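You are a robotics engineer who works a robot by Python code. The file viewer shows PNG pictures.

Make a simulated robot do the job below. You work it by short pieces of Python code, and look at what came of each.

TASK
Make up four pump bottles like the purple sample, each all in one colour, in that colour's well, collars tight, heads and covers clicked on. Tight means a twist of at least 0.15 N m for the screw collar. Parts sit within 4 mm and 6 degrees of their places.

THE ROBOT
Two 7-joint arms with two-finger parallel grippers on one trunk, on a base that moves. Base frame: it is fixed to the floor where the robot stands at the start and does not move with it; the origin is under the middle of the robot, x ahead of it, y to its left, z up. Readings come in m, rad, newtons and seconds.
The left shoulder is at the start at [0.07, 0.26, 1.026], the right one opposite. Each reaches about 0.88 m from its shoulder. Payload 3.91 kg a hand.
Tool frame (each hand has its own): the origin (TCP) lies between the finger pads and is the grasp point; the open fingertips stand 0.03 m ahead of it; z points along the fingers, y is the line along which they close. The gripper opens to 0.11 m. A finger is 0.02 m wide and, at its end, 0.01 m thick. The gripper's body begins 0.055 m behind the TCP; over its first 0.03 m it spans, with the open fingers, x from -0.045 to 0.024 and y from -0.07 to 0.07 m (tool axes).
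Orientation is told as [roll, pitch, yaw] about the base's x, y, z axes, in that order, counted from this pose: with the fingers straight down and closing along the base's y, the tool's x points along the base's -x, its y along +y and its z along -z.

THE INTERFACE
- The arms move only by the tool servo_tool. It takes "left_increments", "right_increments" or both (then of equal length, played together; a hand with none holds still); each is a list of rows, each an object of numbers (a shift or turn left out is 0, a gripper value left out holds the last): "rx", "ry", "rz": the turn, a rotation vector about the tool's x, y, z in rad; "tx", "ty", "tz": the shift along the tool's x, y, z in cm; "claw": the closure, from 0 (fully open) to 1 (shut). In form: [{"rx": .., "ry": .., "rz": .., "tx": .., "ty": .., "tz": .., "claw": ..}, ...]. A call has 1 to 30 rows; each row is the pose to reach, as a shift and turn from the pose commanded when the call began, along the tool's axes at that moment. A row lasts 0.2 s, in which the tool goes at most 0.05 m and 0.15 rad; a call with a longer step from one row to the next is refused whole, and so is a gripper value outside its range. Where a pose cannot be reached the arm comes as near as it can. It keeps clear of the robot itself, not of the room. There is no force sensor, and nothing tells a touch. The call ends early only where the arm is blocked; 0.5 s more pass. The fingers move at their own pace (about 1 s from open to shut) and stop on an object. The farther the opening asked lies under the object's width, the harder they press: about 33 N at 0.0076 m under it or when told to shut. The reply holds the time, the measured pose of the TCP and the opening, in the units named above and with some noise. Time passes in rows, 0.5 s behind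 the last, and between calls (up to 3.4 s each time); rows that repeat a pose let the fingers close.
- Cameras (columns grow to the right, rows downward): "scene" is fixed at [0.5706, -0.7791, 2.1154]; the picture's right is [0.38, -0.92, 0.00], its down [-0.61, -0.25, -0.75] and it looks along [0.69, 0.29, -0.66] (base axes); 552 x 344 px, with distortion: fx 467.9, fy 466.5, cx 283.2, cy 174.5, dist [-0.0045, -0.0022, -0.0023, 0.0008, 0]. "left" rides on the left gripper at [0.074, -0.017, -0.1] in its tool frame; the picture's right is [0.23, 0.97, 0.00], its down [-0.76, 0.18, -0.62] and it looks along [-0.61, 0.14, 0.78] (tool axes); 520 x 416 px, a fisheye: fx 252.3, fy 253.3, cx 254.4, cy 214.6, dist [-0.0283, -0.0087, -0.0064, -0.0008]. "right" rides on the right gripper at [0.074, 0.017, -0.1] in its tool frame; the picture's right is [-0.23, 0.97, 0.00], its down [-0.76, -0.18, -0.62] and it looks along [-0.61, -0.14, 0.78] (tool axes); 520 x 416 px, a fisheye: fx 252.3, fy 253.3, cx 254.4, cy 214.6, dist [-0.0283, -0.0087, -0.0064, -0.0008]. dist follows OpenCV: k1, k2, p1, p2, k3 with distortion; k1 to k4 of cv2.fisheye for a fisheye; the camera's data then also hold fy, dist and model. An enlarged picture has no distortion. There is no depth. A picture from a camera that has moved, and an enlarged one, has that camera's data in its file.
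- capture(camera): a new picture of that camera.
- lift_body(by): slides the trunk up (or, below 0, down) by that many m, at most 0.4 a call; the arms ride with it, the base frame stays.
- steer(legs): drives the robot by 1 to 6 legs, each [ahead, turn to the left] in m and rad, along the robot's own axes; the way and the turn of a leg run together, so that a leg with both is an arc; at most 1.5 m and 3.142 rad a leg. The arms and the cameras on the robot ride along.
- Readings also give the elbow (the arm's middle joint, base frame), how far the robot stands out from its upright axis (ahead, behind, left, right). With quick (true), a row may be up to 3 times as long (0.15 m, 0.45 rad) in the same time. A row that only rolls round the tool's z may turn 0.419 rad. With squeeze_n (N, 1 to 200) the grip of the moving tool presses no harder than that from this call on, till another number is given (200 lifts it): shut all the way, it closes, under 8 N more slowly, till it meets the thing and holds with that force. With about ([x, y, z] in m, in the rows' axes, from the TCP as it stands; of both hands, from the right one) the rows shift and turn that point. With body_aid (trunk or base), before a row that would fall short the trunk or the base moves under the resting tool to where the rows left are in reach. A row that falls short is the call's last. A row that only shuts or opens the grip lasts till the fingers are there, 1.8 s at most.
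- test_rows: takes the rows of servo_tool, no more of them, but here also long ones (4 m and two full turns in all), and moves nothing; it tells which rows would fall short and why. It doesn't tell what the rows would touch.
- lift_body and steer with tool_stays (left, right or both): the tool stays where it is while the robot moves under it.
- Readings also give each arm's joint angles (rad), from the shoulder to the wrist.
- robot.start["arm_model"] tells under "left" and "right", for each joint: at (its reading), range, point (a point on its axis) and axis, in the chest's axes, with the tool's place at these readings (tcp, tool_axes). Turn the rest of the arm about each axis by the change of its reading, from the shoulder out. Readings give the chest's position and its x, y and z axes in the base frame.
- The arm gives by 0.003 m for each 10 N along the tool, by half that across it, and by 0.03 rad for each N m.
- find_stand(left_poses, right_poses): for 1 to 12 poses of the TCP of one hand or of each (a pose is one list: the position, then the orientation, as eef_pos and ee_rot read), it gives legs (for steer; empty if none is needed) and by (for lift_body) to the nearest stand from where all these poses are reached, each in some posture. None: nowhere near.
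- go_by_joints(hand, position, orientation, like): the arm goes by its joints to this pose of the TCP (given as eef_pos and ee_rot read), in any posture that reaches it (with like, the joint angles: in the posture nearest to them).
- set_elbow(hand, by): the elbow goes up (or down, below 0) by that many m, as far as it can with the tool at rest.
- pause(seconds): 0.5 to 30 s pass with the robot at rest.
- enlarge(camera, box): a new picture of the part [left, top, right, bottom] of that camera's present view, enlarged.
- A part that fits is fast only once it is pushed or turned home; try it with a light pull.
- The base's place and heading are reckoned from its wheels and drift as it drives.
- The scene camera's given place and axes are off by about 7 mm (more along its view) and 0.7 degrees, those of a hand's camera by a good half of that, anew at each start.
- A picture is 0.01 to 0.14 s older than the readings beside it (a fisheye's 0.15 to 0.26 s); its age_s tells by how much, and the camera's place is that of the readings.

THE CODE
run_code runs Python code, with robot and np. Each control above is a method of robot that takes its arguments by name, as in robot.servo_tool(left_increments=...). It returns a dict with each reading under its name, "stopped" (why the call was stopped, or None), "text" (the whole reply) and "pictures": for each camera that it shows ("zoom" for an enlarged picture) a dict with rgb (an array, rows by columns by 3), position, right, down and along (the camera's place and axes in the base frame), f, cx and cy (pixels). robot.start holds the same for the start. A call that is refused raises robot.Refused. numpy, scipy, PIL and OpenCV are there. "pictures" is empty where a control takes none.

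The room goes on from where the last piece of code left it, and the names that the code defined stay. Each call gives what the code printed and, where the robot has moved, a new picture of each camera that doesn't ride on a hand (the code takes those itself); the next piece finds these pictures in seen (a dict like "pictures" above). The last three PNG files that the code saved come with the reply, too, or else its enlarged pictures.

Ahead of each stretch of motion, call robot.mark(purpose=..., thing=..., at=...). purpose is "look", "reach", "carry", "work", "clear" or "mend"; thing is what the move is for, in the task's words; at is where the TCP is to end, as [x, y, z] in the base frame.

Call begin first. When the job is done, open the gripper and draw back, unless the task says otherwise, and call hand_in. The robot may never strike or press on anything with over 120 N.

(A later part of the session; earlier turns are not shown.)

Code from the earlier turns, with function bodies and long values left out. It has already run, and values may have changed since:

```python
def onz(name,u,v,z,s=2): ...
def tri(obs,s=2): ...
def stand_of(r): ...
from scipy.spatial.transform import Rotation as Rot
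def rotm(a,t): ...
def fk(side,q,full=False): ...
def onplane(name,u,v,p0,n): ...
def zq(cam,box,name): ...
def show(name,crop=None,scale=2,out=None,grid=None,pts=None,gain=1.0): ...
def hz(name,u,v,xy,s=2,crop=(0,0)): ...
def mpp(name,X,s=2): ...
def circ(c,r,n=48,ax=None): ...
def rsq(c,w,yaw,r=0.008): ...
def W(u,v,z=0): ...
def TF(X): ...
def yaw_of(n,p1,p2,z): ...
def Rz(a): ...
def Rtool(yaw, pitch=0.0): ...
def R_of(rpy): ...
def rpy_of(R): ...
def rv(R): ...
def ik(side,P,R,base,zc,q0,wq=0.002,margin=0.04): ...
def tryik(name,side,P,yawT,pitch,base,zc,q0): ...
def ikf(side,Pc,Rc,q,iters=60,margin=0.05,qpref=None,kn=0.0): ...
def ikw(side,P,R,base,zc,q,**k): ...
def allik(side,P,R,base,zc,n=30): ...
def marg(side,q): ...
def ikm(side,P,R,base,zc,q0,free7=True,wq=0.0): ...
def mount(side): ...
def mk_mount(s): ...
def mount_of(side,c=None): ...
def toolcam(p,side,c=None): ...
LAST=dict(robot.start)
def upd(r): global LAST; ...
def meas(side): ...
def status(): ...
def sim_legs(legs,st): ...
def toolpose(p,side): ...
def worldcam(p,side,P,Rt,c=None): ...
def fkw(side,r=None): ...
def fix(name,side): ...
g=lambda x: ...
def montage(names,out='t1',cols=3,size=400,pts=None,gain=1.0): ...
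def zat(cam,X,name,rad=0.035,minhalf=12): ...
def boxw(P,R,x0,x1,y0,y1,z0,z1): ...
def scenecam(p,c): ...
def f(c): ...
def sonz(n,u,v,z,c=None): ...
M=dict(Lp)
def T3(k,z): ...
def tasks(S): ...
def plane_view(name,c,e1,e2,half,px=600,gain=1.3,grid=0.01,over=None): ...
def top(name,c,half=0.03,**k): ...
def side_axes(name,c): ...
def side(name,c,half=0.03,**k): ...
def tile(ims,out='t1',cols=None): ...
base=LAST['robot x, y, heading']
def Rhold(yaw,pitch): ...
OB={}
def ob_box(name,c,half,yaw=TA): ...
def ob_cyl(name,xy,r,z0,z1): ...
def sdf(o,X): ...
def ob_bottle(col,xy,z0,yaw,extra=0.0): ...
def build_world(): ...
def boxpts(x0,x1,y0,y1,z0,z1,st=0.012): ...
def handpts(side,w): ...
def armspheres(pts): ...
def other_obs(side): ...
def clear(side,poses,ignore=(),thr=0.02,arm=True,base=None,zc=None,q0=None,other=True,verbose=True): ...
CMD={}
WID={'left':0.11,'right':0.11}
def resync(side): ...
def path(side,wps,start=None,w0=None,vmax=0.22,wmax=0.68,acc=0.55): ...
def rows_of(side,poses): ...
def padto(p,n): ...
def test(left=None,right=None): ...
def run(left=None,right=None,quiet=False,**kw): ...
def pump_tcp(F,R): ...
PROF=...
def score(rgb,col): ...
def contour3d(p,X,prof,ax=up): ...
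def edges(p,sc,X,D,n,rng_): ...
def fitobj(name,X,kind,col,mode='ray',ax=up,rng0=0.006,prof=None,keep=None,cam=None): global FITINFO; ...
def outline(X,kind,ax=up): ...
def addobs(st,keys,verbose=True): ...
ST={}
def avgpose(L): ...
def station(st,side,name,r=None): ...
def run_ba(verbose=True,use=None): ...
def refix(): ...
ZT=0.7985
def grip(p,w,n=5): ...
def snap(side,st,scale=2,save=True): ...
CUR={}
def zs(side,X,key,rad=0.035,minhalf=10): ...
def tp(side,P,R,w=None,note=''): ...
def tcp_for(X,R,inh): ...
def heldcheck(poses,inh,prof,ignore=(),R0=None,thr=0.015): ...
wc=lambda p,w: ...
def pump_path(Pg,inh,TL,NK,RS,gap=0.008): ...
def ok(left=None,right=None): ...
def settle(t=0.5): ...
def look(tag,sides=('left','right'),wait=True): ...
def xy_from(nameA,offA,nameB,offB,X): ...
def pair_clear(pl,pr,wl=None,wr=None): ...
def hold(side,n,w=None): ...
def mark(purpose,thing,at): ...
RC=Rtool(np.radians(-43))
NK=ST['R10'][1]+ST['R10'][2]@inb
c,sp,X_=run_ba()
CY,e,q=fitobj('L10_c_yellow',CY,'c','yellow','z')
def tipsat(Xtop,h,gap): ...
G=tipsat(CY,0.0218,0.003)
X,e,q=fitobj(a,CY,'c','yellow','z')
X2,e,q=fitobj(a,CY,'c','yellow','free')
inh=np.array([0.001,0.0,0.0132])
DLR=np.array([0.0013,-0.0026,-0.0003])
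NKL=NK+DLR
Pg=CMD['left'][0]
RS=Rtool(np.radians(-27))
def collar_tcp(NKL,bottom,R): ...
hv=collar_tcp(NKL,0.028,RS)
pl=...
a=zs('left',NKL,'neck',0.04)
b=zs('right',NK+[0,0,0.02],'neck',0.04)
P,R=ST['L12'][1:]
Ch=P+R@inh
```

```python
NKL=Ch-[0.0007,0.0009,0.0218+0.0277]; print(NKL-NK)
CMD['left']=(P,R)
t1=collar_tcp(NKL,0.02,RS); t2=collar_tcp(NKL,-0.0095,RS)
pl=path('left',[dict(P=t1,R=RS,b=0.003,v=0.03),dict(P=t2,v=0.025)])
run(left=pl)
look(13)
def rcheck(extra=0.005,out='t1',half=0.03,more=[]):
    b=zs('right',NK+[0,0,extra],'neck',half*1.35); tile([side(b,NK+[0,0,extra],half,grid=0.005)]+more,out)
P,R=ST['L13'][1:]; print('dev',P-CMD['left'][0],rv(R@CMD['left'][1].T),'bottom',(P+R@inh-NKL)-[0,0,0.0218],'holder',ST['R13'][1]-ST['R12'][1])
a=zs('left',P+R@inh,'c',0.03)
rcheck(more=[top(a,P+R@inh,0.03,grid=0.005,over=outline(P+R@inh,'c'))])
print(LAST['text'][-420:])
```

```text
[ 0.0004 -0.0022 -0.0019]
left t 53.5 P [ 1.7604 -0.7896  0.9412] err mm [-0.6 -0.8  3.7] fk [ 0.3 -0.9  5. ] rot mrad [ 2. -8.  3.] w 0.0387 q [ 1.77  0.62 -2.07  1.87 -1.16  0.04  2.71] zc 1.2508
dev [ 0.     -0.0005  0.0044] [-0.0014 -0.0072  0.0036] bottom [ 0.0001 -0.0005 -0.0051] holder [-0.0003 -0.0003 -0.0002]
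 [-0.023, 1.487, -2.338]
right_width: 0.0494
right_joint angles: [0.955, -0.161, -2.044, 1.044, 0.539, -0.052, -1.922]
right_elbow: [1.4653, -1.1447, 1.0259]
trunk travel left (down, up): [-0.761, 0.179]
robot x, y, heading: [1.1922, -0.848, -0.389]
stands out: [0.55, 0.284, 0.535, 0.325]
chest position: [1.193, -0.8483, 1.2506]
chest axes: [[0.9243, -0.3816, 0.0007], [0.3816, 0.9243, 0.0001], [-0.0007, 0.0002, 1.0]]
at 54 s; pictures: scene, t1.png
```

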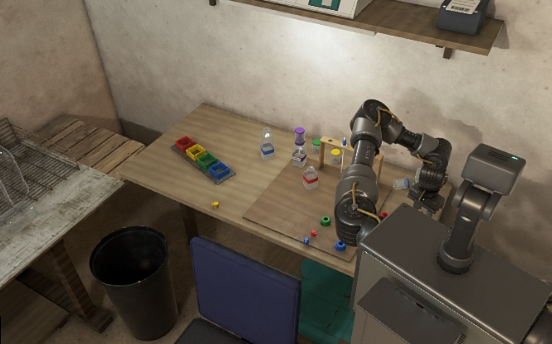

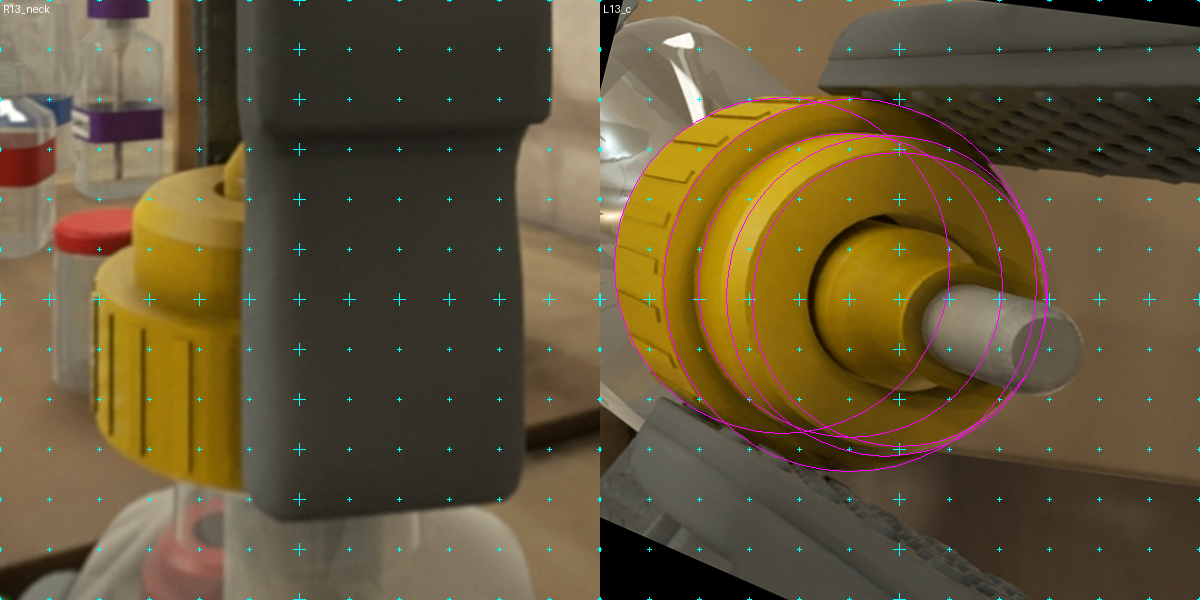

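```python
def screw_rows(ang,dz,step=0.3):
    P,R=CMD['left']; C=P+R@inh; n=max(2,int(np.ceil(abs(ang)/step))+1); out=[]
    s=np.r_[0.5,np.ones(n-2),0.5]; s=np.cumsum(s)/s.sum()
    for t in s:
        Rn=R@Rz(ang*t); out.append((C+[0,0,dz*t]-Rn@inh,Rn,WID['left']))
    return out
def roll_rows(side,poses,ang):
    """rows with the roll given unwrapped"""
    rows=rows_of(side,poses); a=np.unwrap([0]+[np.arctan2((CMD[side][1].T@p[1])[1,0],(CMD[side][1].T@p[1])[0,0]) for p in poses])[1:]
    for r_,x in zip(rows,a): r_.update(rx=0.0,ry=0.0,rz=float(x))
    return rows
def turn(ang,dz,step=0.3,extra=0,**kw):
    poses=screw_rows(ang,dz,step); poses+=[poses[-1]]*extra; rows=roll_rows('left',poses,ang)
    r=upd(robot.servo_tool(left_increments=rows,**kw)); CMD['left']=poses[-1][:2]
    if r['stopped'] or 'as far as' in r['text']: print(r['text'][-900:])
    return r
def twist_report(tag):
    look(tag); P,R=ST['L%s'%tag][1:]
    print('dev mm',np.round(1000*(P-CMD['left'][0]),1),'rot mrad',np.round(1000*rv(R@CMD['left'][1].T),1),'bottom',np.round(1000*((P+R@inh-NKL)-[0,0,0.0218]),1),'j7',LAST['left_joint angles'][6],'w',LAST['left_width'])
    Pr,Rr=ST['R%s'%tag][1:]; print('holder mm',np.round(1000*(Pr-HREF[0]),1),'mrad',np.round(1000*rv(Rr@HREF[1].T),1),'w',LAST['right_width'])
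HREF=avgpose([ST['R10'][1:],ST['R12'][1:]])
mark('work','screw the yellow collar tight',collar_tcp(NKL,-0.012,RS))
turn(3.75,-0.001,squeeze_n=14)
twist_report(14)
P,R=ST['L14'][1:]; a=zs('left',P+R@inh,'c',0.03)
rcheck(more=[top(a,P+R@inh,0.03,grid=0.005,over=outline(P+R@inh,'c'))])
```

```text
dev mm [-0.   0.8  4.1] rot mrad [ 0.9 -0.7  2.8] bottom [-0.   0.8 -6.4] j7 -1.019 w 0.0387
holder mm [ 0.9 -1.5 -0.6] mrad [ 0.9  4.7 -5.6] w 0.0494
at 58 s; pictures: scene, t1.png
```

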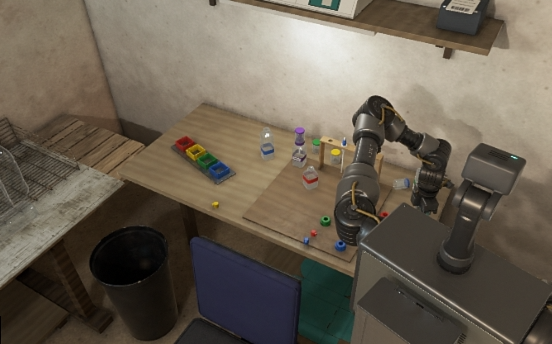

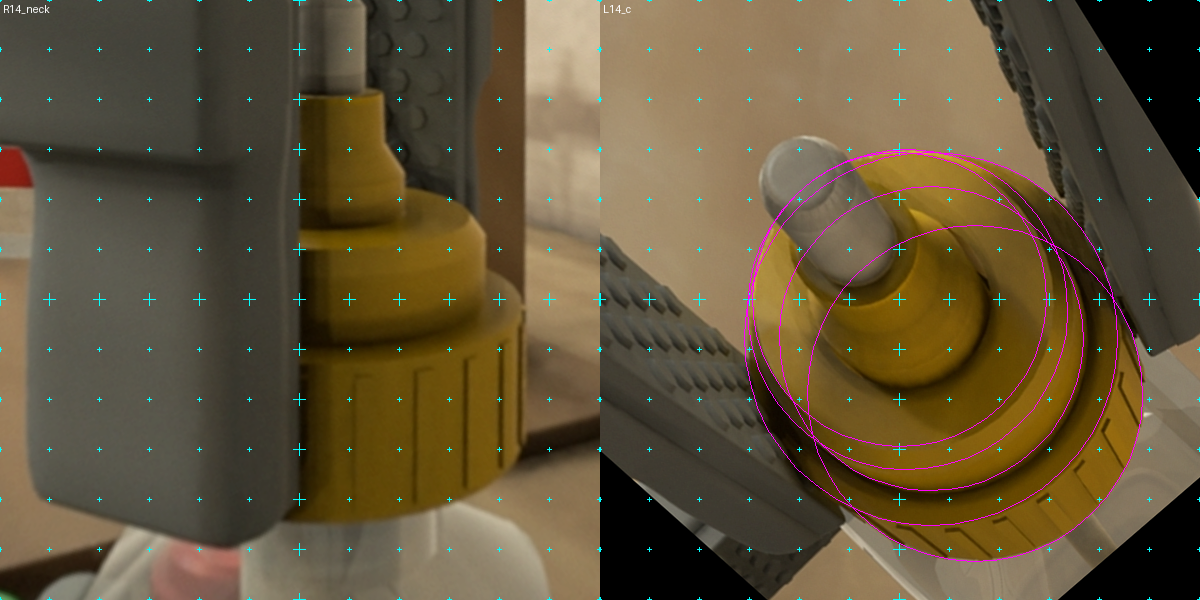

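```python
NKL=NKL+RS@np.array([0.0012,0,0]); NKL[2]+=0.0
inh=np.array([0.0022,0,0.0132])
def screw_rows(ang,dz,step=0.3):
    P,R=CMD['left']; C=P+R@inh; n=max(2,int(np.ceil(abs(ang)/step))+1); out=[]
    s=np.r_[0.5,np.ones(n-2),0.5]; s=np.cumsum(s)/s.sum(); e=np.r_[NKL[:2]-C[:2],0]
    for i,t in enumerate(s):
        Rn=R@Rz(ang*t); out.append((C+e*min(1,(i+1)/3)+[0,0,dz*t]-Rn@inh,Rn,WID['left']))
    return out
turn(1.88,-0.0005)
twist_report(15)
P,R=ST['L15'][1:]; a=zs('left',P+R@inh,'c',0.03)
rcheck(more=[top(a,P+R@inh,0.03,grid=0.005,over=outline(P+R@inh,'c'))])
```

```text
dev mm [-0.  -1.1  3.7] rot mrad [-3.2 -4.6  1. ] bottom [ 0.  -1.1 -7.3] j7 -2.894 w 0.0387
holder mm [-0.9 -1.4 -0.6] mrad [-2.3  0.7 -4.5] w 0.0494
at 60 s; pictures: scene, t1.png
```

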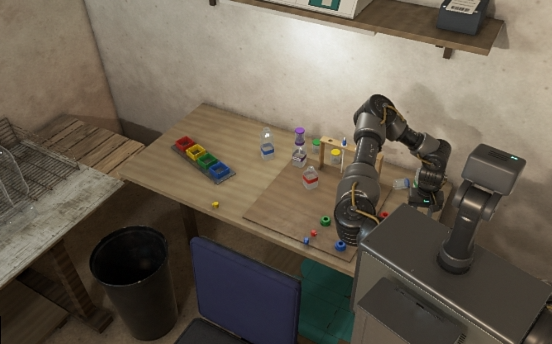

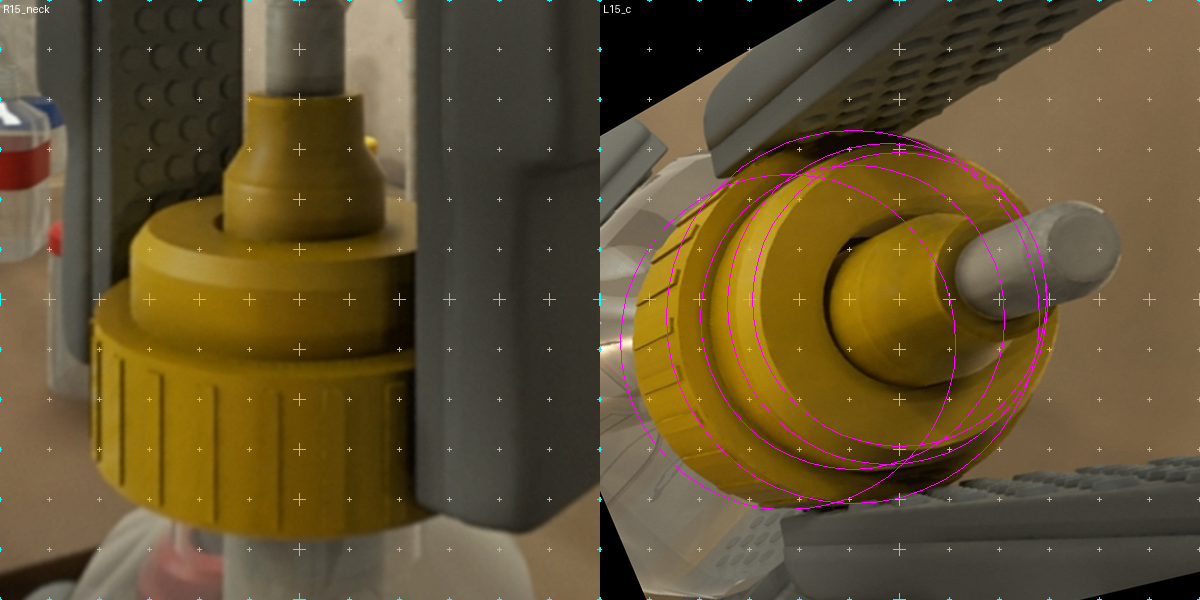

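```python
Pc,Rc=CMD['left']; inh=np.array([0.0,0,0.0132]); WID['left']=0.052
Pfree=np.r_[NKL[:2]+[0.0003,0.0008],Pc[2]+0.002]
poses=[(Pc,Rc,0.052)]+[(Pc+(Pfree-Pc)*min(1,2*t),Rc@Rz(-5.7*t),0.052) for t in np.cumsum(np.r_[0.5,np.ones(14),0.5])/15]
r=upd(robot.servo_tool(left_increments=roll_rows('left',poses,0))); CMD['left']=poses[-1][:2]
twist_report(16)
P,R=ST['L16'][1:]; Ct=NKL+[0,0,0.0135]; a=zs('left',Ct,'c',0.03)
X,e,q=fitobj(a,Ct,'c','yellow','z'); print('collar-NKL',X-NKL,e,q,FITINFO['scale'],'inh',R.T@(X-P))
rcheck(more=[top(a,X,0.03,grid=0.005,over=outline(X,'c'))])
```

```text
dev mm [-0.1 -1.2  0.4] rot mrad [-0.6 -1.5 -2.2] bottom [ 0.3 -0.4 -8.6] j7 2.752 w 0.0529
holder mm [-0.7 -1.1 -0.3] mrad [-3.6  1.7 -1.9] w 0.0494
collar-NKL [ 0.0009 -0.0004  0.0135] 0.25 0.85 0.9984907428413857 inh [-0.0006  0.0002  0.0129]
at 65 s; pictures: scene, t1.png
```

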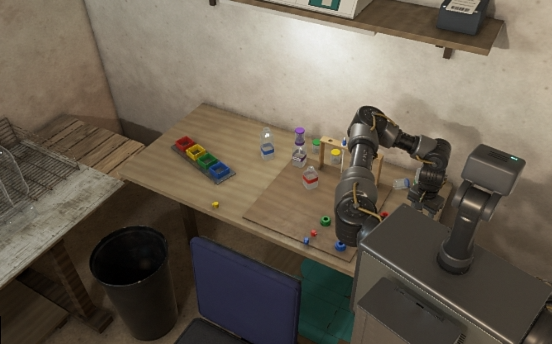

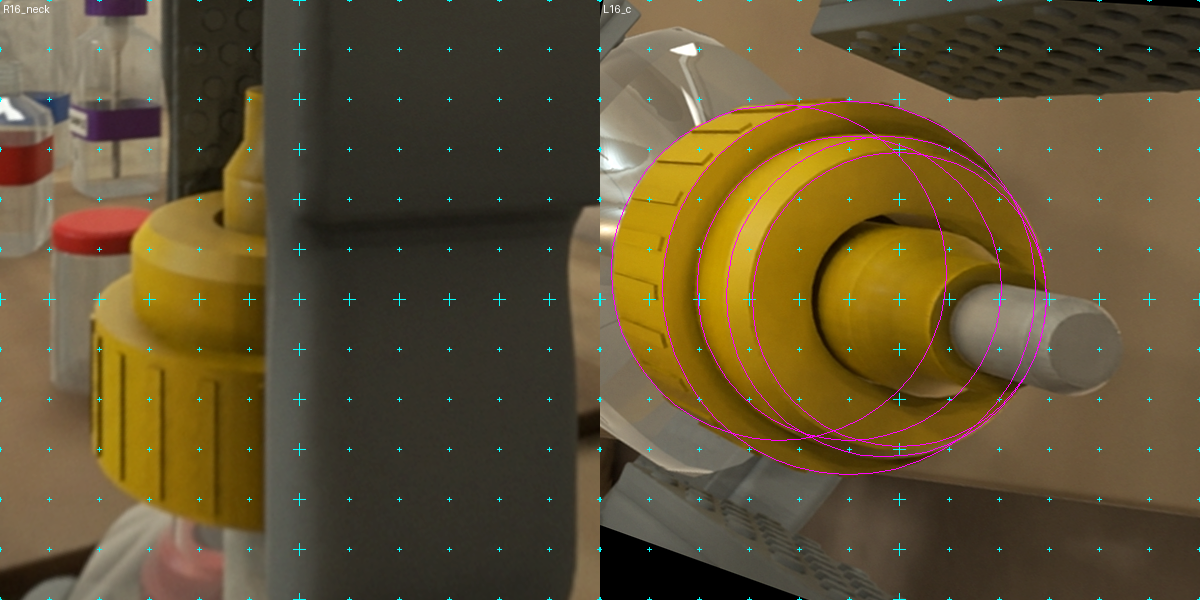

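```python
CMD['left']=ST['L16'][1:]; P,R=CMD['left']; inh=np.array([0.0008,0,0.0132]); NKL[:2]=(P+R@inh)[:2]; WID['left']=0.0
HREF=ST['R16'][1:]
run(left=[(P,R,0.0)],squeeze_n=14)
turn(4.4,-0.0035,step=0.33)
twist_report(17)
P,R=ST['L17'][1:]; a=zs('left',P+R@inh,'c',0.03)
rcheck(more=[top(a,P+R@inh,0.03,grid=0.005,over=outline(P+R@inh,'c'))])
```

```text
left t 66.1 P [ 1.7594 -0.7886  0.9374] err mm [ 0.1 -0.5 -1. ] fk [ 0.6  1.3 -0.1] rot mrad [-0.  2.  0.] w 0.0395 q [ 1.69  0.65 -1.93  1.86 -1.26  0.01  2.75] zc 1.2491
dev mm [-0.1  0.5  1.5] rot mrad [-5.   0.3 -3.9] bottom [ -0.1   0.5 -10.6] j7 -1.607 w 0.0395
holder mm [-0.1  0.1 -0.9] mrad [ 0.2 -2.5 -1.3] w 0.0494
at 70 s; pictures: scene, t1.png
```

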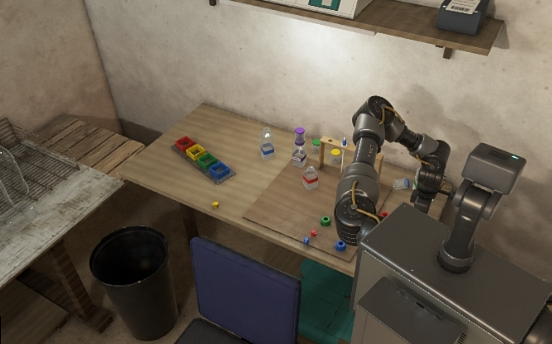

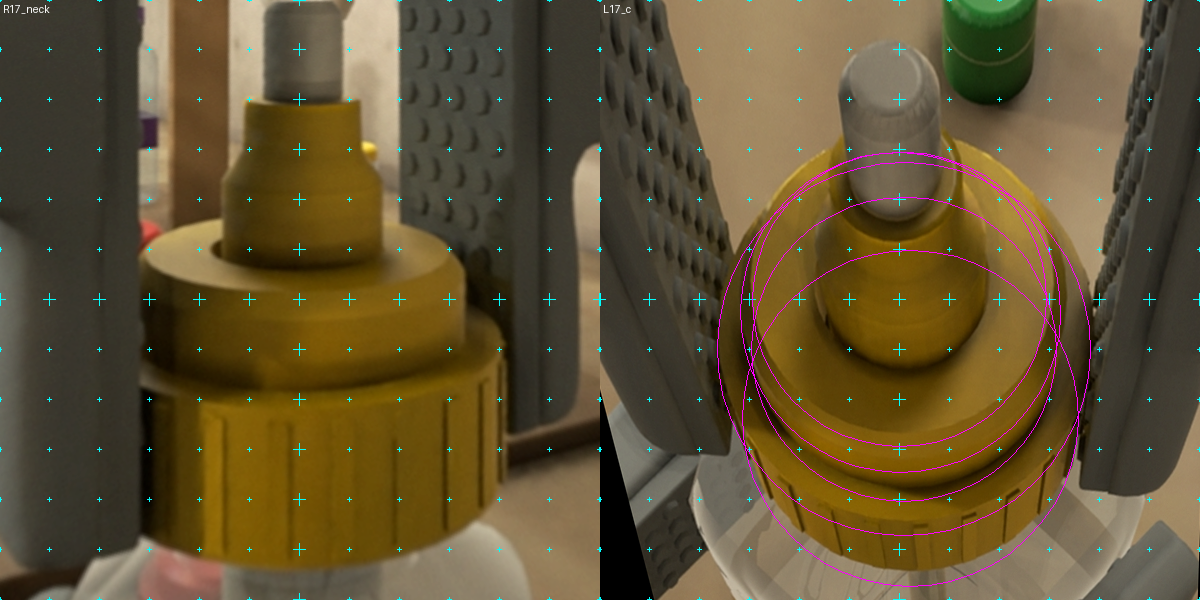

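```python
turn(1.33,-0.0005,step=0.25)
twist_report(18)
P,R=ST['L18'][1:]; a=zs('left',P+R@inh,'c',0.03)
rcheck(more=[top(a,P+R@inh,0.03,grid=0.005,over=outline(P+R@inh,'c'))])
```

```text
dev mm [ 0.1 -0.   0.6] rot mrad [-2.2  1.7  0.7] bottom [  0.1  -0.  -12. ] j7 -2.918 w 0.0395
holder mm [ 0.2 -0.  -0.3] mrad [ 1.  -0.6 -0.7] w 0.0494
at 72 s; pictures: scene, t1.png
```

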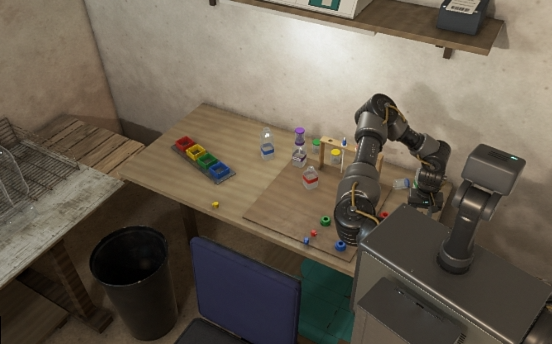

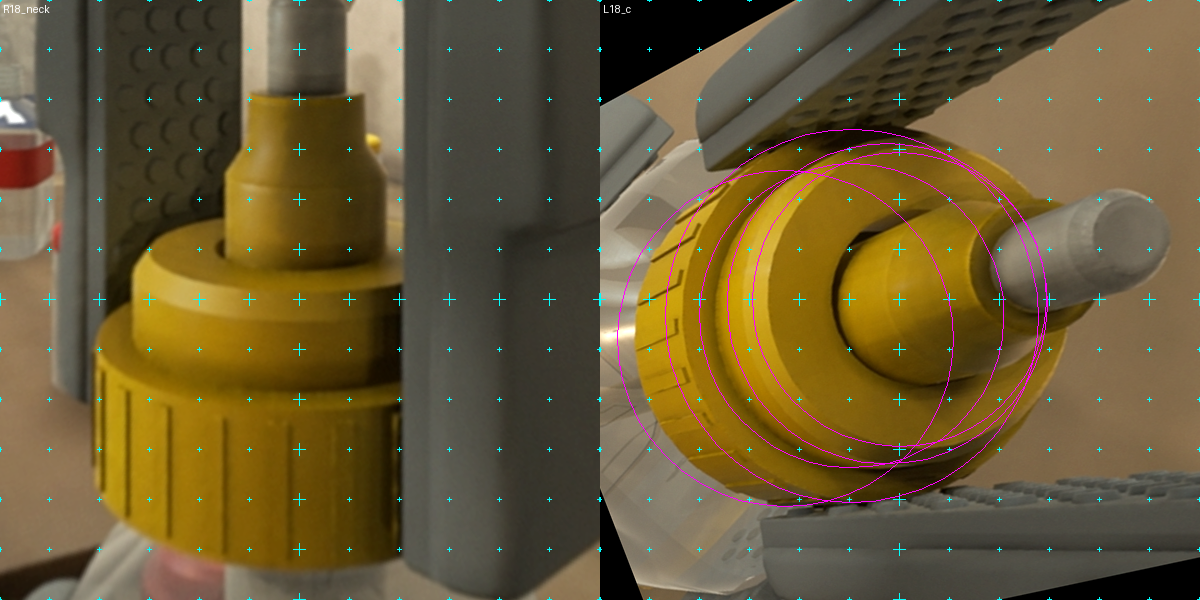

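```python
def regrip(ang,dz=0.0,w=0.052,inh_new=None):
    global inh
    Pc,Rc=CMD['left']; C=Pc+Rc@inh
    if inh_new is not None: inh=np.array(inh_new)
    n=int(np.ceil(ang/0.40)); poses=[(Pc,Rc,w)]; C2=np.r_[NKL[:2],C[2]+dz]
    for t in np.cumsum(np.r_[0.5,np.ones(n-1),0.5])/n:
        Rn=Rc@Rz(-ang*t); Pend=C2-(Rc@Rz(-ang))@inh; poses.append((Pc+(Pend-Pc)*t,Rn,w))
    poses.append(poses[-1][:2]+(0.0,))
    r=upd(robot.servo_tool(left_increments=roll_rows('left',poses,0))); CMD['left']=poses[-1][:2]; WID['left']=0.0
    if r['stopped'] or 'as far as' in r['text']: print(r['text'][-900:])
    print('regrip w',r['left_width'],'j7',r['left_joint angles'][6])
regrip(3.4,dz=0.0006,inh_new=[0.0004,0,0.0132])
turn(1.6,-0.001,step=0.25)
twist_report(19)
P,R=ST['L19'][1:]; a=zs('left',P+R@inh,'c',0.03)
rcheck(more=[top(a,P+R@inh,0.03,grid=0.005,over=outline(P+R@inh,'c'))])
```

```text
regrip w 0.0389 j7 0.433
dev mm [ 0.2  0.8 -0.9] rot mrad [-3.3  0.5 10.9] bottom [  0.2   0.7 -13.9] j7 -1.143 w 0.0386
holder mm [ 0.4  0.6 -0.8] mrad [ 0.7  0.9 -9.7] w 0.0494
at 79 s; pictures: scene, t1.png
```

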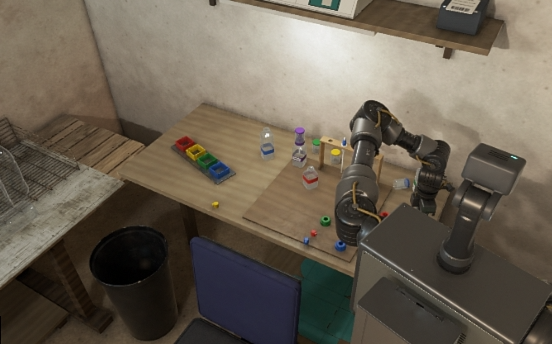

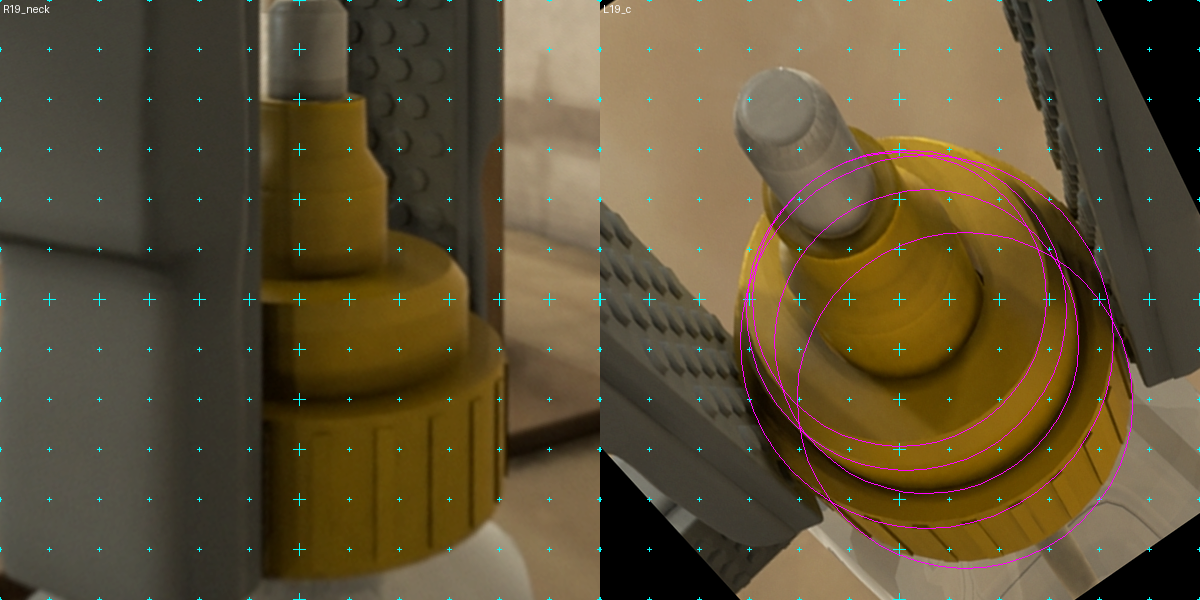

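```python
hy=onz('g',458,304,0.82); nz=onz('g',385,322,0.818)-hy; print('nozzle yaw',np.degrees(np.arctan2(nz[1],nz[0])))
for k,n,c_,t in (('red','d',(332,362),(364,392)),('blue','d',(237,466),(229,505)),('green','e',(337,255),(303,252))):
    nz=onz(n,*t,0.818)-onz(n,*c_,0.82); print(k,np.degrees(np.arctan2(nz[1],nz[0])))
HY=M['h_yellow'].copy(); HY[2]=ZT+0.0197
X,e,q=fitobj('L2_h_yellow',HY,'h','yellow','z'); print(X,e,q)
ob_cyl('n_yellow',NK,0.02,ZT+0.1,NK[2]+0.012); ob_cyl('p_yellow',NK,0.008,ZT+0.1,NK[2]+0.037)
def tilt_grip(Xtop,h,R,tipgap):
    """TCP so that the pad's centre line meets the part's axis at mid contact and the lowest tip corner is tipgap above the support"""
    s=abs(R[2,0]); c=abs(R[2,2]); zt=tipgap+0.01*s; zm=(zt+h)/2
    return np.array(Xtop)+[0,0,-h+zm]-(0.03-(zm-zt)/c)*R[:,2]
Pc,Rc=CMD['left']
for yw,pt in ((108,25),(108,20),(118,28)):
    RHd=Rtool(np.radians(yw),np.radians(pt)); G=tilt_grip(X,0.0197,RHd,0.003)
    q,m,pts=ikm('left',G,RHd,base,1.249,np.array([1.7,1.7,-2.2,0.8,-1.1,0.5,2.0])); print(yw,pt,np.round(q,2),round(m,2),TF(pts[3]))
print(LAST['left_joint angles'],np.degrees(rpy_of(Rc)))
```

```text
nozzle yaw 123.14520560491452
red -114.9303989391942
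blue -169.4175785675118
green 97.02005611282452
[ 1.6482 -0.0227  0.8182] 0.14 0.79
108 25 [ 0.84  1.38 -2.04  0.56 -0.73  0.38  3.42] 0.36 [-0.0155  0.4833  1.174 ]
108 20 [ 0.82  1.37 -2.13  0.5  -0.61  0.57  3.49] 0.3 [-0.0171  0.4829  1.1688]
118 28 [ 0.87  1.26 -2.31  0.4  -0.7   0.58  3.7 ] 0.19 [0.0075 0.4629 1.1444]
[1.761, 0.62, -2.087, 1.869, -1.136, 0.031, -1.143] [ -0.0643   0.0654 111.7118]
at 79 s; pictures: none, as the robot has not moved
```

```python
HY=X; RHd=Rtool(np.radians(111),np.radians(24)); G=tilt_grip(HY,0.0197,RHd,0.003)
RS=Rtool(np.radians(125),np.radians(24))
q=clear('left',[(tilt_grip(NKL+[0,0,0.046],0.0197,RS,0.003),RS,0.02)],thr=0.04); print(np.round(q,2))
hov=G+[0,0,0.035]-0.012*RHd[:,2]
pl=[(Pc,Rc,0.05)]+path('left',[dict(P=Pc+[0,0,0.06],b=0.025,v=0.15),dict(P=(Pc+hov)/2+[0.03,0,0.09],R=Rtool(np.radians(112),np.radians(8)),w=0.04,b=0.2),dict(P=hov+[0,-0.01,0.03],R=RHd,b=0.03),dict(P=hov,v=0.1)],w0=0.05)
clear('left',pl,thr=0.025); print(len(pl)); ok(pl)
```

```text
left n 1 margin (np.float64(0.2), 0) j7 [-1.06 -1.06 -1.06 -1.06] near: {'finger-p_yellow': (0.0, 0), 'finger-n_yellow': (0.015, 0)}
[ 1.89  0.25 -2.37  1.51 -1.26  0.58 -1.06]
left n 23 margin (np.float64(-0.18), 12) j7 [-1.14 -2.76 -1.11 -2.48] near: {'finger-n_yellow': (0.003, 0), 'finger-b_yellow': (0.011, 0), 'finger-p_yellow': (0.015, 0), 'finger-otherhand': (0.022, 0)}
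23
Traceback (most recent call last):
  File "code57", line 7, in <module>
    clear('left',pl,thr=0.025); print(len(pl)); ok(pl)
                                                ~~^^^^
  File "code39", line 15, in ok
    if 'every row is in reach' not in t: raise RuntimeError(t)
                                         ^^^^^^^^^^^^^^^^^^^^^
RuntimeError: left hand would fall short: row 12, 13, 14, 15, 16, 17, 18, 19, 20, 21, 22, 23 (row 12: joint 3, 5 at its end (1 is at the shoulder); short by 0.032 m and 0.017 rad; another posture of the arm reaches the last pose; with body_aid the robot looks for a place from which the rows are in reach)
at 79 s; pictures: scene
```

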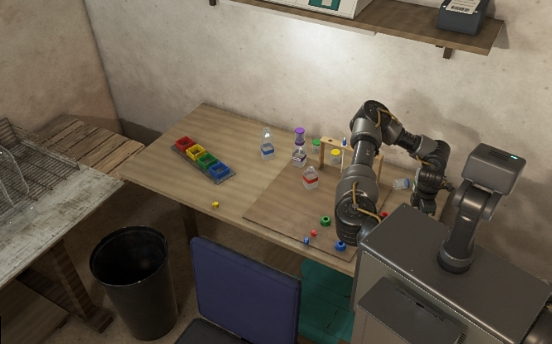

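```python
def okq(left=None,right=None):
    try: ok(left,right); return 'OK'
    except RuntimeError as e: return str(e)[:150]
opts={}
for nm,(x1,z1,p1,y2,p2) in {'a':(1.72,0.93,0,-0.22,6),'b':(1.76,0.93,0,-0.2,10),'c':(1.72,0.90,0,-0.15,10),'d':(1.76,0.92,0,-0.28,0)}.items():
    pl=[(Pc,Rc,0.05)]+path('left',[dict(P=Pc+[0,0,0.06],b=0.025,v=0.15),dict(P=[1.76,-0.68,Pc[2]+0.06],w=0.04,b=0.05),dict(P=[x1,-0.45,z1],R=Rtool(np.radians(108),np.radians(p1)),b=0.1),dict(P=[(x1+1.66)/2,y2,0.89],R=Rtool(np.radians(108),np.radians(p2)),b=0.08),dict(P=hov,R=RHd,v=0.18)],w0=0.05)
    opts[nm]=pl; print(nm,okq(pl)); q=clear('left',pl[3:],thr=0.025); print(np.round(q,2))
```

```text
a OK
left n 20 margin (np.float64(-0.13), 19) j7 [-1.14 -2.67 -1.14 -2.48] near: {'finger-p_yellow': (0.018, 0)}
[-1.22  1.78 -0.27  0.85 -0.46  0.48 -2.48]
b OK
left n 20 margin (np.float64(-0.13), 19) j7 [-1.14 -2.74 -1.14 -2.48] near: {'finger-p_yellow': (0.018, 0)}
[-1.22  1.78 -0.27  0.85 -0.46  0.48 -2.48]
c left hand would fall short: row 21, 23 (row 21: joint 7 at its end (1 is at the shoulder); short by 0.011 m and 0.017 rad; another posture of the arm 
left n 20 margin (np.float64(-0.13), 19) j7 [-1.14 -2.72 -1.14 -2.48] near: {'finger-p_yellow': (0.018, 0)}
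[-1.22  1.78 -0.27  0.85 -0.46  0.48 -2.48]
d OK
left n 20 margin (np.float64(-0.13), 19) j7 [-1.15 -2.68 -1.15 -2.48] near: {'finger-p_yellow': (0.019, 0)}
[-1.22  1.78 -0.27  0.85 -0.46  0.48 -2.48]
at 79 s; pictures: scene
```

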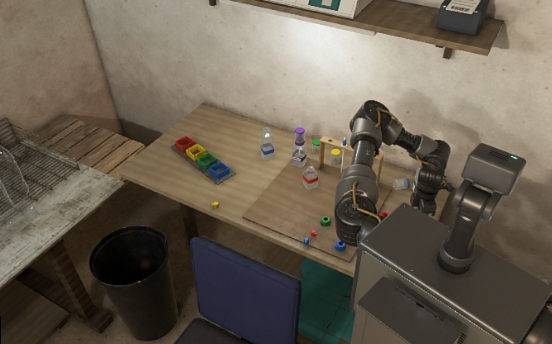

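```python
pl=opts['a']; print(okq(pl+path('left',[dict(P=G)],start=pl[-1][:2])))
mark('reach','the yellow head',G)
run(left=pl)
look(20,('left',))
a=zs('left',HY,'h_yellow',0.025)
X,e,q=fitobj(a,HY,'h','yellow','z'); print(X,X-HY,e,q,FITINFO['scale'])
show('L20_all',out='t2')
tile([top(a,X,0.025,grid=0.005,over=outline(X,'h'))],'t1'); status()
```

```text
OK
left t 84.5 P [ 1.6495 -0.0364  0.8773] err mm [-3.8 -0.4 -1.6] fk [-4.6  0.6 -1.1] rot mrad [-6.  0. -0.] w 0.04 q [ 1.27  1.48 -2.28  0.66 -0.88  0.31 -2.94] zc 1.252
[ 1.6523 -0.0262  0.8182] [ 0.0041 -0.0035  0.    ] 0.17 0.88 0.9915335746373799
t 85.0 base [1.1922, -0.848, -0.389] table frame [-0.3151 -0.0832] -15.9 chest z 1.252
left [ 1.6496 -0.036   0.8769] [ 0.003 -0.413  1.936] w 0.04 q [ 1.26  1.48 -2.29  0.66 -0.88  0.31 -2.93] elb [-0.03  0.49  1.21]
right [ 1.7525 -0.7945  0.8689] [-0.007  1.482 -2.329] w 0.0494 q [ 0.96 -0.16 -2.05  1.05  0.54 -0.06 -1.92] elb [-0.01 -0.35  1.03]
at 85 s; pictures: scene, t2.png, t1.png
```

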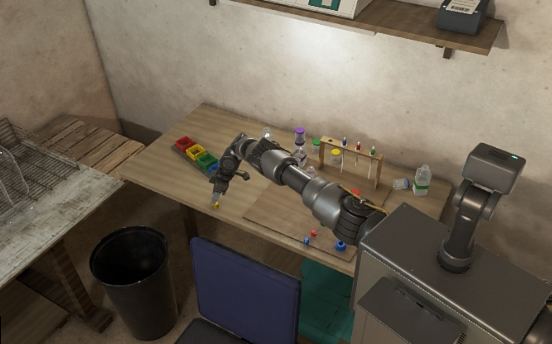

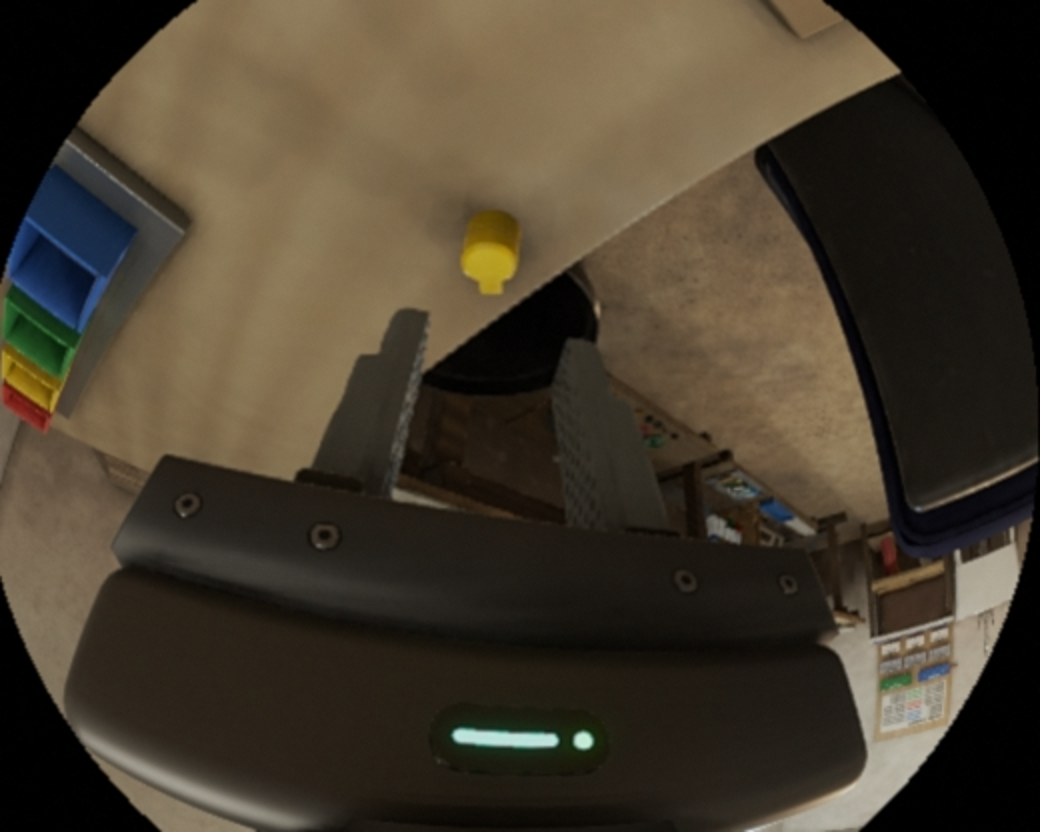

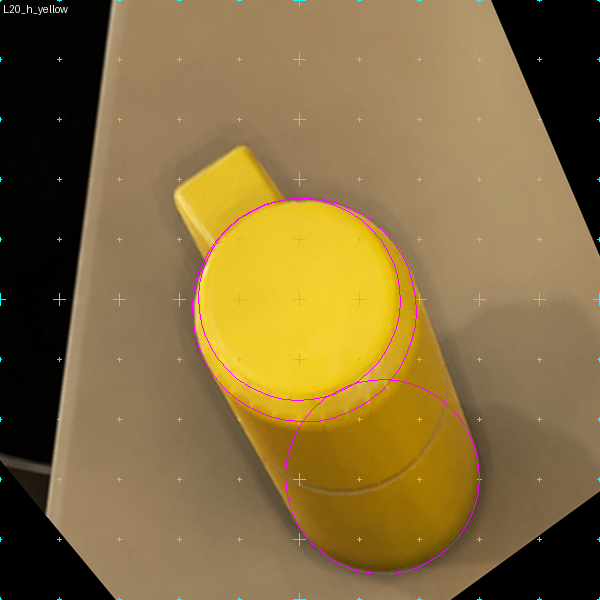

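```python
zs('left',M['well_blue'],'wells',0.09)
HY=X; CMD['left']=ST['L20'][1:]; RHd=Rtool(np.radians(116),np.radians(24)); G=tilt_grip(HY,0.0197,RHd,0.0035)
pl=path('left',[dict(P=G+[0,0,0.016]-0.004*RHd[:,2],R=RHd,b=0.01),dict(P=G,w=0.034,v=0.05)],vmax=0.1); ok(pl)
run(left=pl+[pl[-1]]+[(G,RHd,0.0)],squeeze_n=30)
look(21,('left',))
a=zs('left',HY,'h_yellow',0.025)
X,e,q=fitobj(a,HY,'h','yellow','z'); P,R=ST['L21'][1:]; inh=R.T@(X-P); print(X,e,q,FITINFO['scale'],'inh',inh)
tile([top(a,X,0.025,grid=0.005,over=outline(X,'h'))],'t1')
```

```text
left t 86.9 P [ 1.6572 -0.0351  0.8332] err mm [ 0.7 -0.4 -0.3] fk [0.1 0.3 0.1] rot mrad [-3. -0.  2.] w 0.0179 q [ 0.88  1.3  -2.32  0.45 -0.63  0.61 -2.58] zc 1.252
[ 1.6531 -0.0261  0.8182] 0.24 0.66 0.9803918577236054 inh [-0.0026  0.0001  0.018 ]
at 87 s; pictures: scene, t1.png
```

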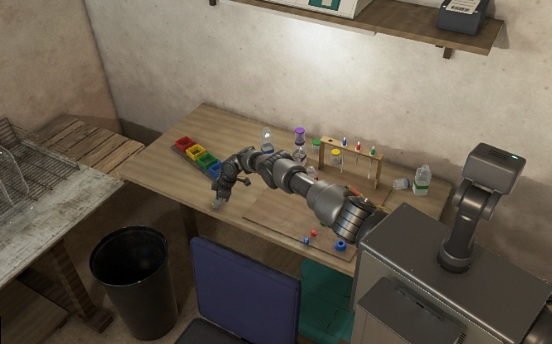

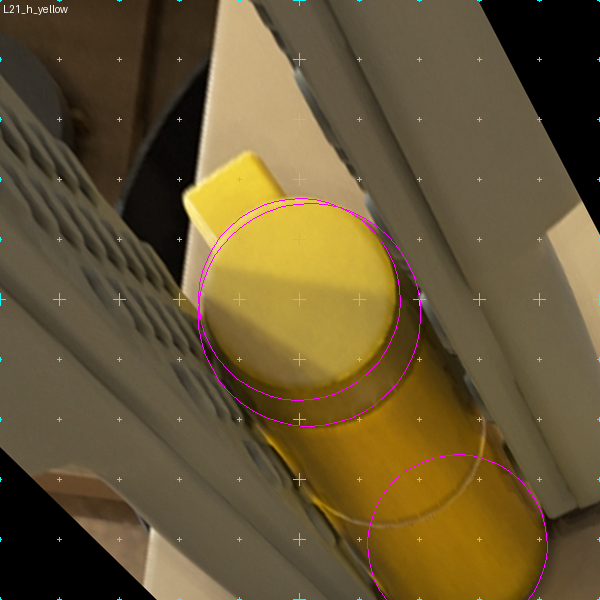

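```python
OB.pop('h_yellow',None)
CMD['left']=ST['L21'][1:]; Pg,Rg=CMD['left']
RS=Rz(np.radians(12.5))@Rg
STEM=NKL+[0,0,0.0365]
hv=tcp_for(STEM+[0,0,0.007+0.0197],RS,inh)
def carry_head():
    return path('left',[dict(P=Pg+[0,0,0.035],b=0.02,v=0.12),dict(P=[1.69,-0.22,0.89],R=Rtool(np.radians(112),np.radians(6)),b=0.08),dict(P=[1.72,-0.45,0.93],R=Rtool(np.radians(112),0),b=0.1),
      dict(P=hv+[0,0.07,0.03],R=Rtool(np.radians(125),np.radians(18)),b=0.05),dict(P=hv+[0,0,0.025],R=RS,b=0.018),dict(P=hv,v=0.06)])
pl=carry_head(); print(len(pl),okq(pl)); clear('left',wc(pl,0.019),arm=False); heldcheck(pl,inh,[(-0.0197,0.01),(0,0.016)],R0=Rg,ignore=('table',))
ok(pl)
mark('carry','the yellow head onto the pump',hv-[0,0,0.017])
run(left=pl)
look(22)
P,R=ST['L22'][1:]; Hh=P+R@inh; print(Hh-STEM)
a=zs('left',STEM,'stem',0.03); b=zs('right',NK+[0,0,0.036],'stem',0.03)
tile([side(b,NK+[0,0,0.036],0.02,grid=0.005),side(a,STEM,0.02,grid=0.005,over=outline(Hh,'h')[:1]+[circ(STEM,0.004)])],'t1')
```

```text
22 OK
left n 22 margin (9, 0) j7  near: {'finger-p_yellow': (0.009, 21), 'finger-table': (0.016, 0)}
held near: {'p_yellow': (0.005, 21)}
left t 92.2 P [ 1.7667 -0.7941  0.9856] err mm [ 2.   1.3 -5. ] fk [ 1.9  0.1 -4.8] rot mrad [ 3. -2. -1.] w 0.0179 q [ 1.89  0.28 -2.31  1.5  -1.32  0.59 -1.03] zc 1.2514
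[0.0015 0.0008 0.0221]
at 93 s; pictures: scene, t1.png
```

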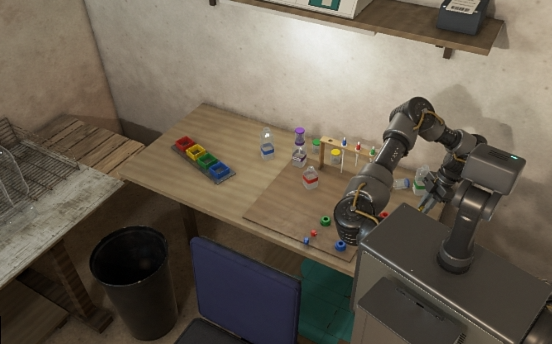

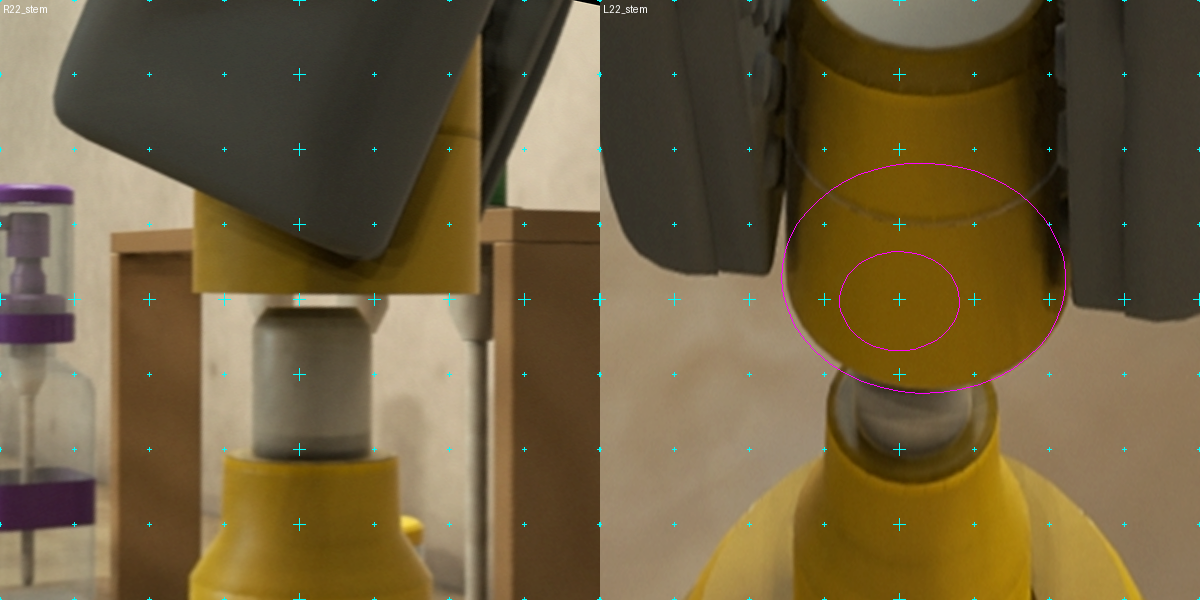

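```python
def sync(side,st=None,g=0.3):
    P,R=ST[st or CUR[side]][1:]; Rb=CMD[side][1]; CMD[side]=(P.copy(),Rot.from_rotvec(g*rv(R@Rb.T)).as_matrix()@Rb)
off=xy_from('R22_stem',0.0016,'L22_stem',0.00075,STEM); print(off)
sync('left'); P,R=CMD['left']; A=P-off; HREF=ST['R22'][1:]
seatP=A-[0,0,0.011]
pl=path('left',[dict(P=A+[0,0,0.001],v=0.01,b=0.0)])+[(A,R,0.0)]+path('left',[dict(P=seatP-[0,0,0.004],v=0.015)],start=(A,R))
mark('work','press the yellow head home',seatP)
run(left=pl)
look(23)
P,R=ST['L23'][1:]; print('above seat',1000*(P-seatP),'holder',1000*(ST['R23'][1]-HREF[0]))
a=zs('left',STEM,'stem',0.03); b=zs('right',NK+[0,0,0.03],'stem',0.03)
tile([side(b,NK+[0,0,0.03],0.02,grid=0.005),side(a,STEM,0.02,grid=0.005,over=outline(P+R@inh,'h'))],'t1')
```

```text
[ 0.0016 -0.0005  0.    ]
left t 94.5 P [ 1.7631 -0.7965  0.9734] err mm [-1.4 -2.3  2.3] fk [-1.5 -2.5  3.9] rot mrad [ 5. -2.  0.] w 0.0179 q [ 1.86  0.28 -2.31  1.5  -1.31  0.57 -1.02] zc 1.2511
above seat [-0.8395 -1.5958  0.1789] holder [-0.3578 -0.1373  0.0171]
at 95 s; pictures: scene, t1.png
```

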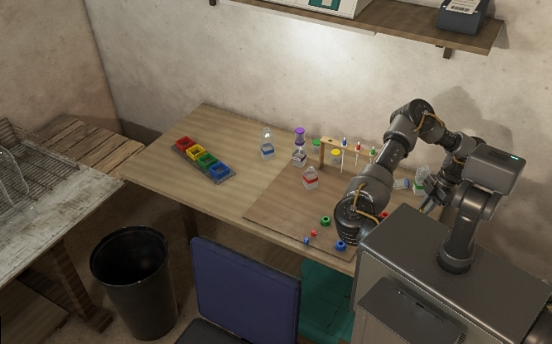

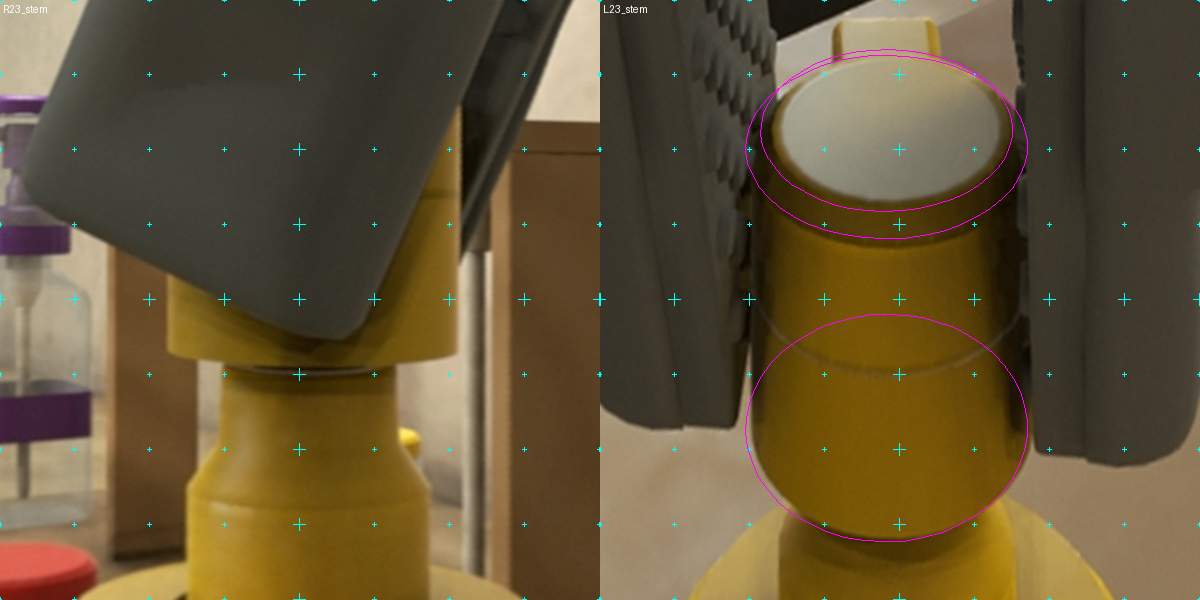

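```python
Pc,Rc=CMD['left']
pl=path('left',[dict(P=Pc+[0.0003,0.0012,-0.006],v=0.015)])
run(left=pl)
look(24)
P,R=ST['L24'][1:]; print('above seat',1000*(P-seatP),'holder',1000*(ST['R24'][1]-HREF[0]))
a=zs('left',STEM,'stem',0.03); b=zs('right',NK+[0,0,0.03],'stem',0.03)
tile([side(b,NK+[0,0,0.03],0.02,grid=0.005),side(a,STEM,0.02,grid=0.005,over=outline(P+R@inh,'h'))],'t1')
```

```text
left t 95.8 P [ 1.7629 -0.7962  0.9744] err mm [-1.9 -3.2  9.3] fk [-0.8 -1.8 10.4] rot mrad [ 7.  1. -2.] w 0.0179 q [ 1.86  0.28 -2.32  1.49 -1.31  0.58 -1.03] zc 1.2518
above seat [-0.4381 -1.2945 -0.2201] holder [0.0742 0.7168 0.4426]
at 96 s; pictures: scene, t1.png
```

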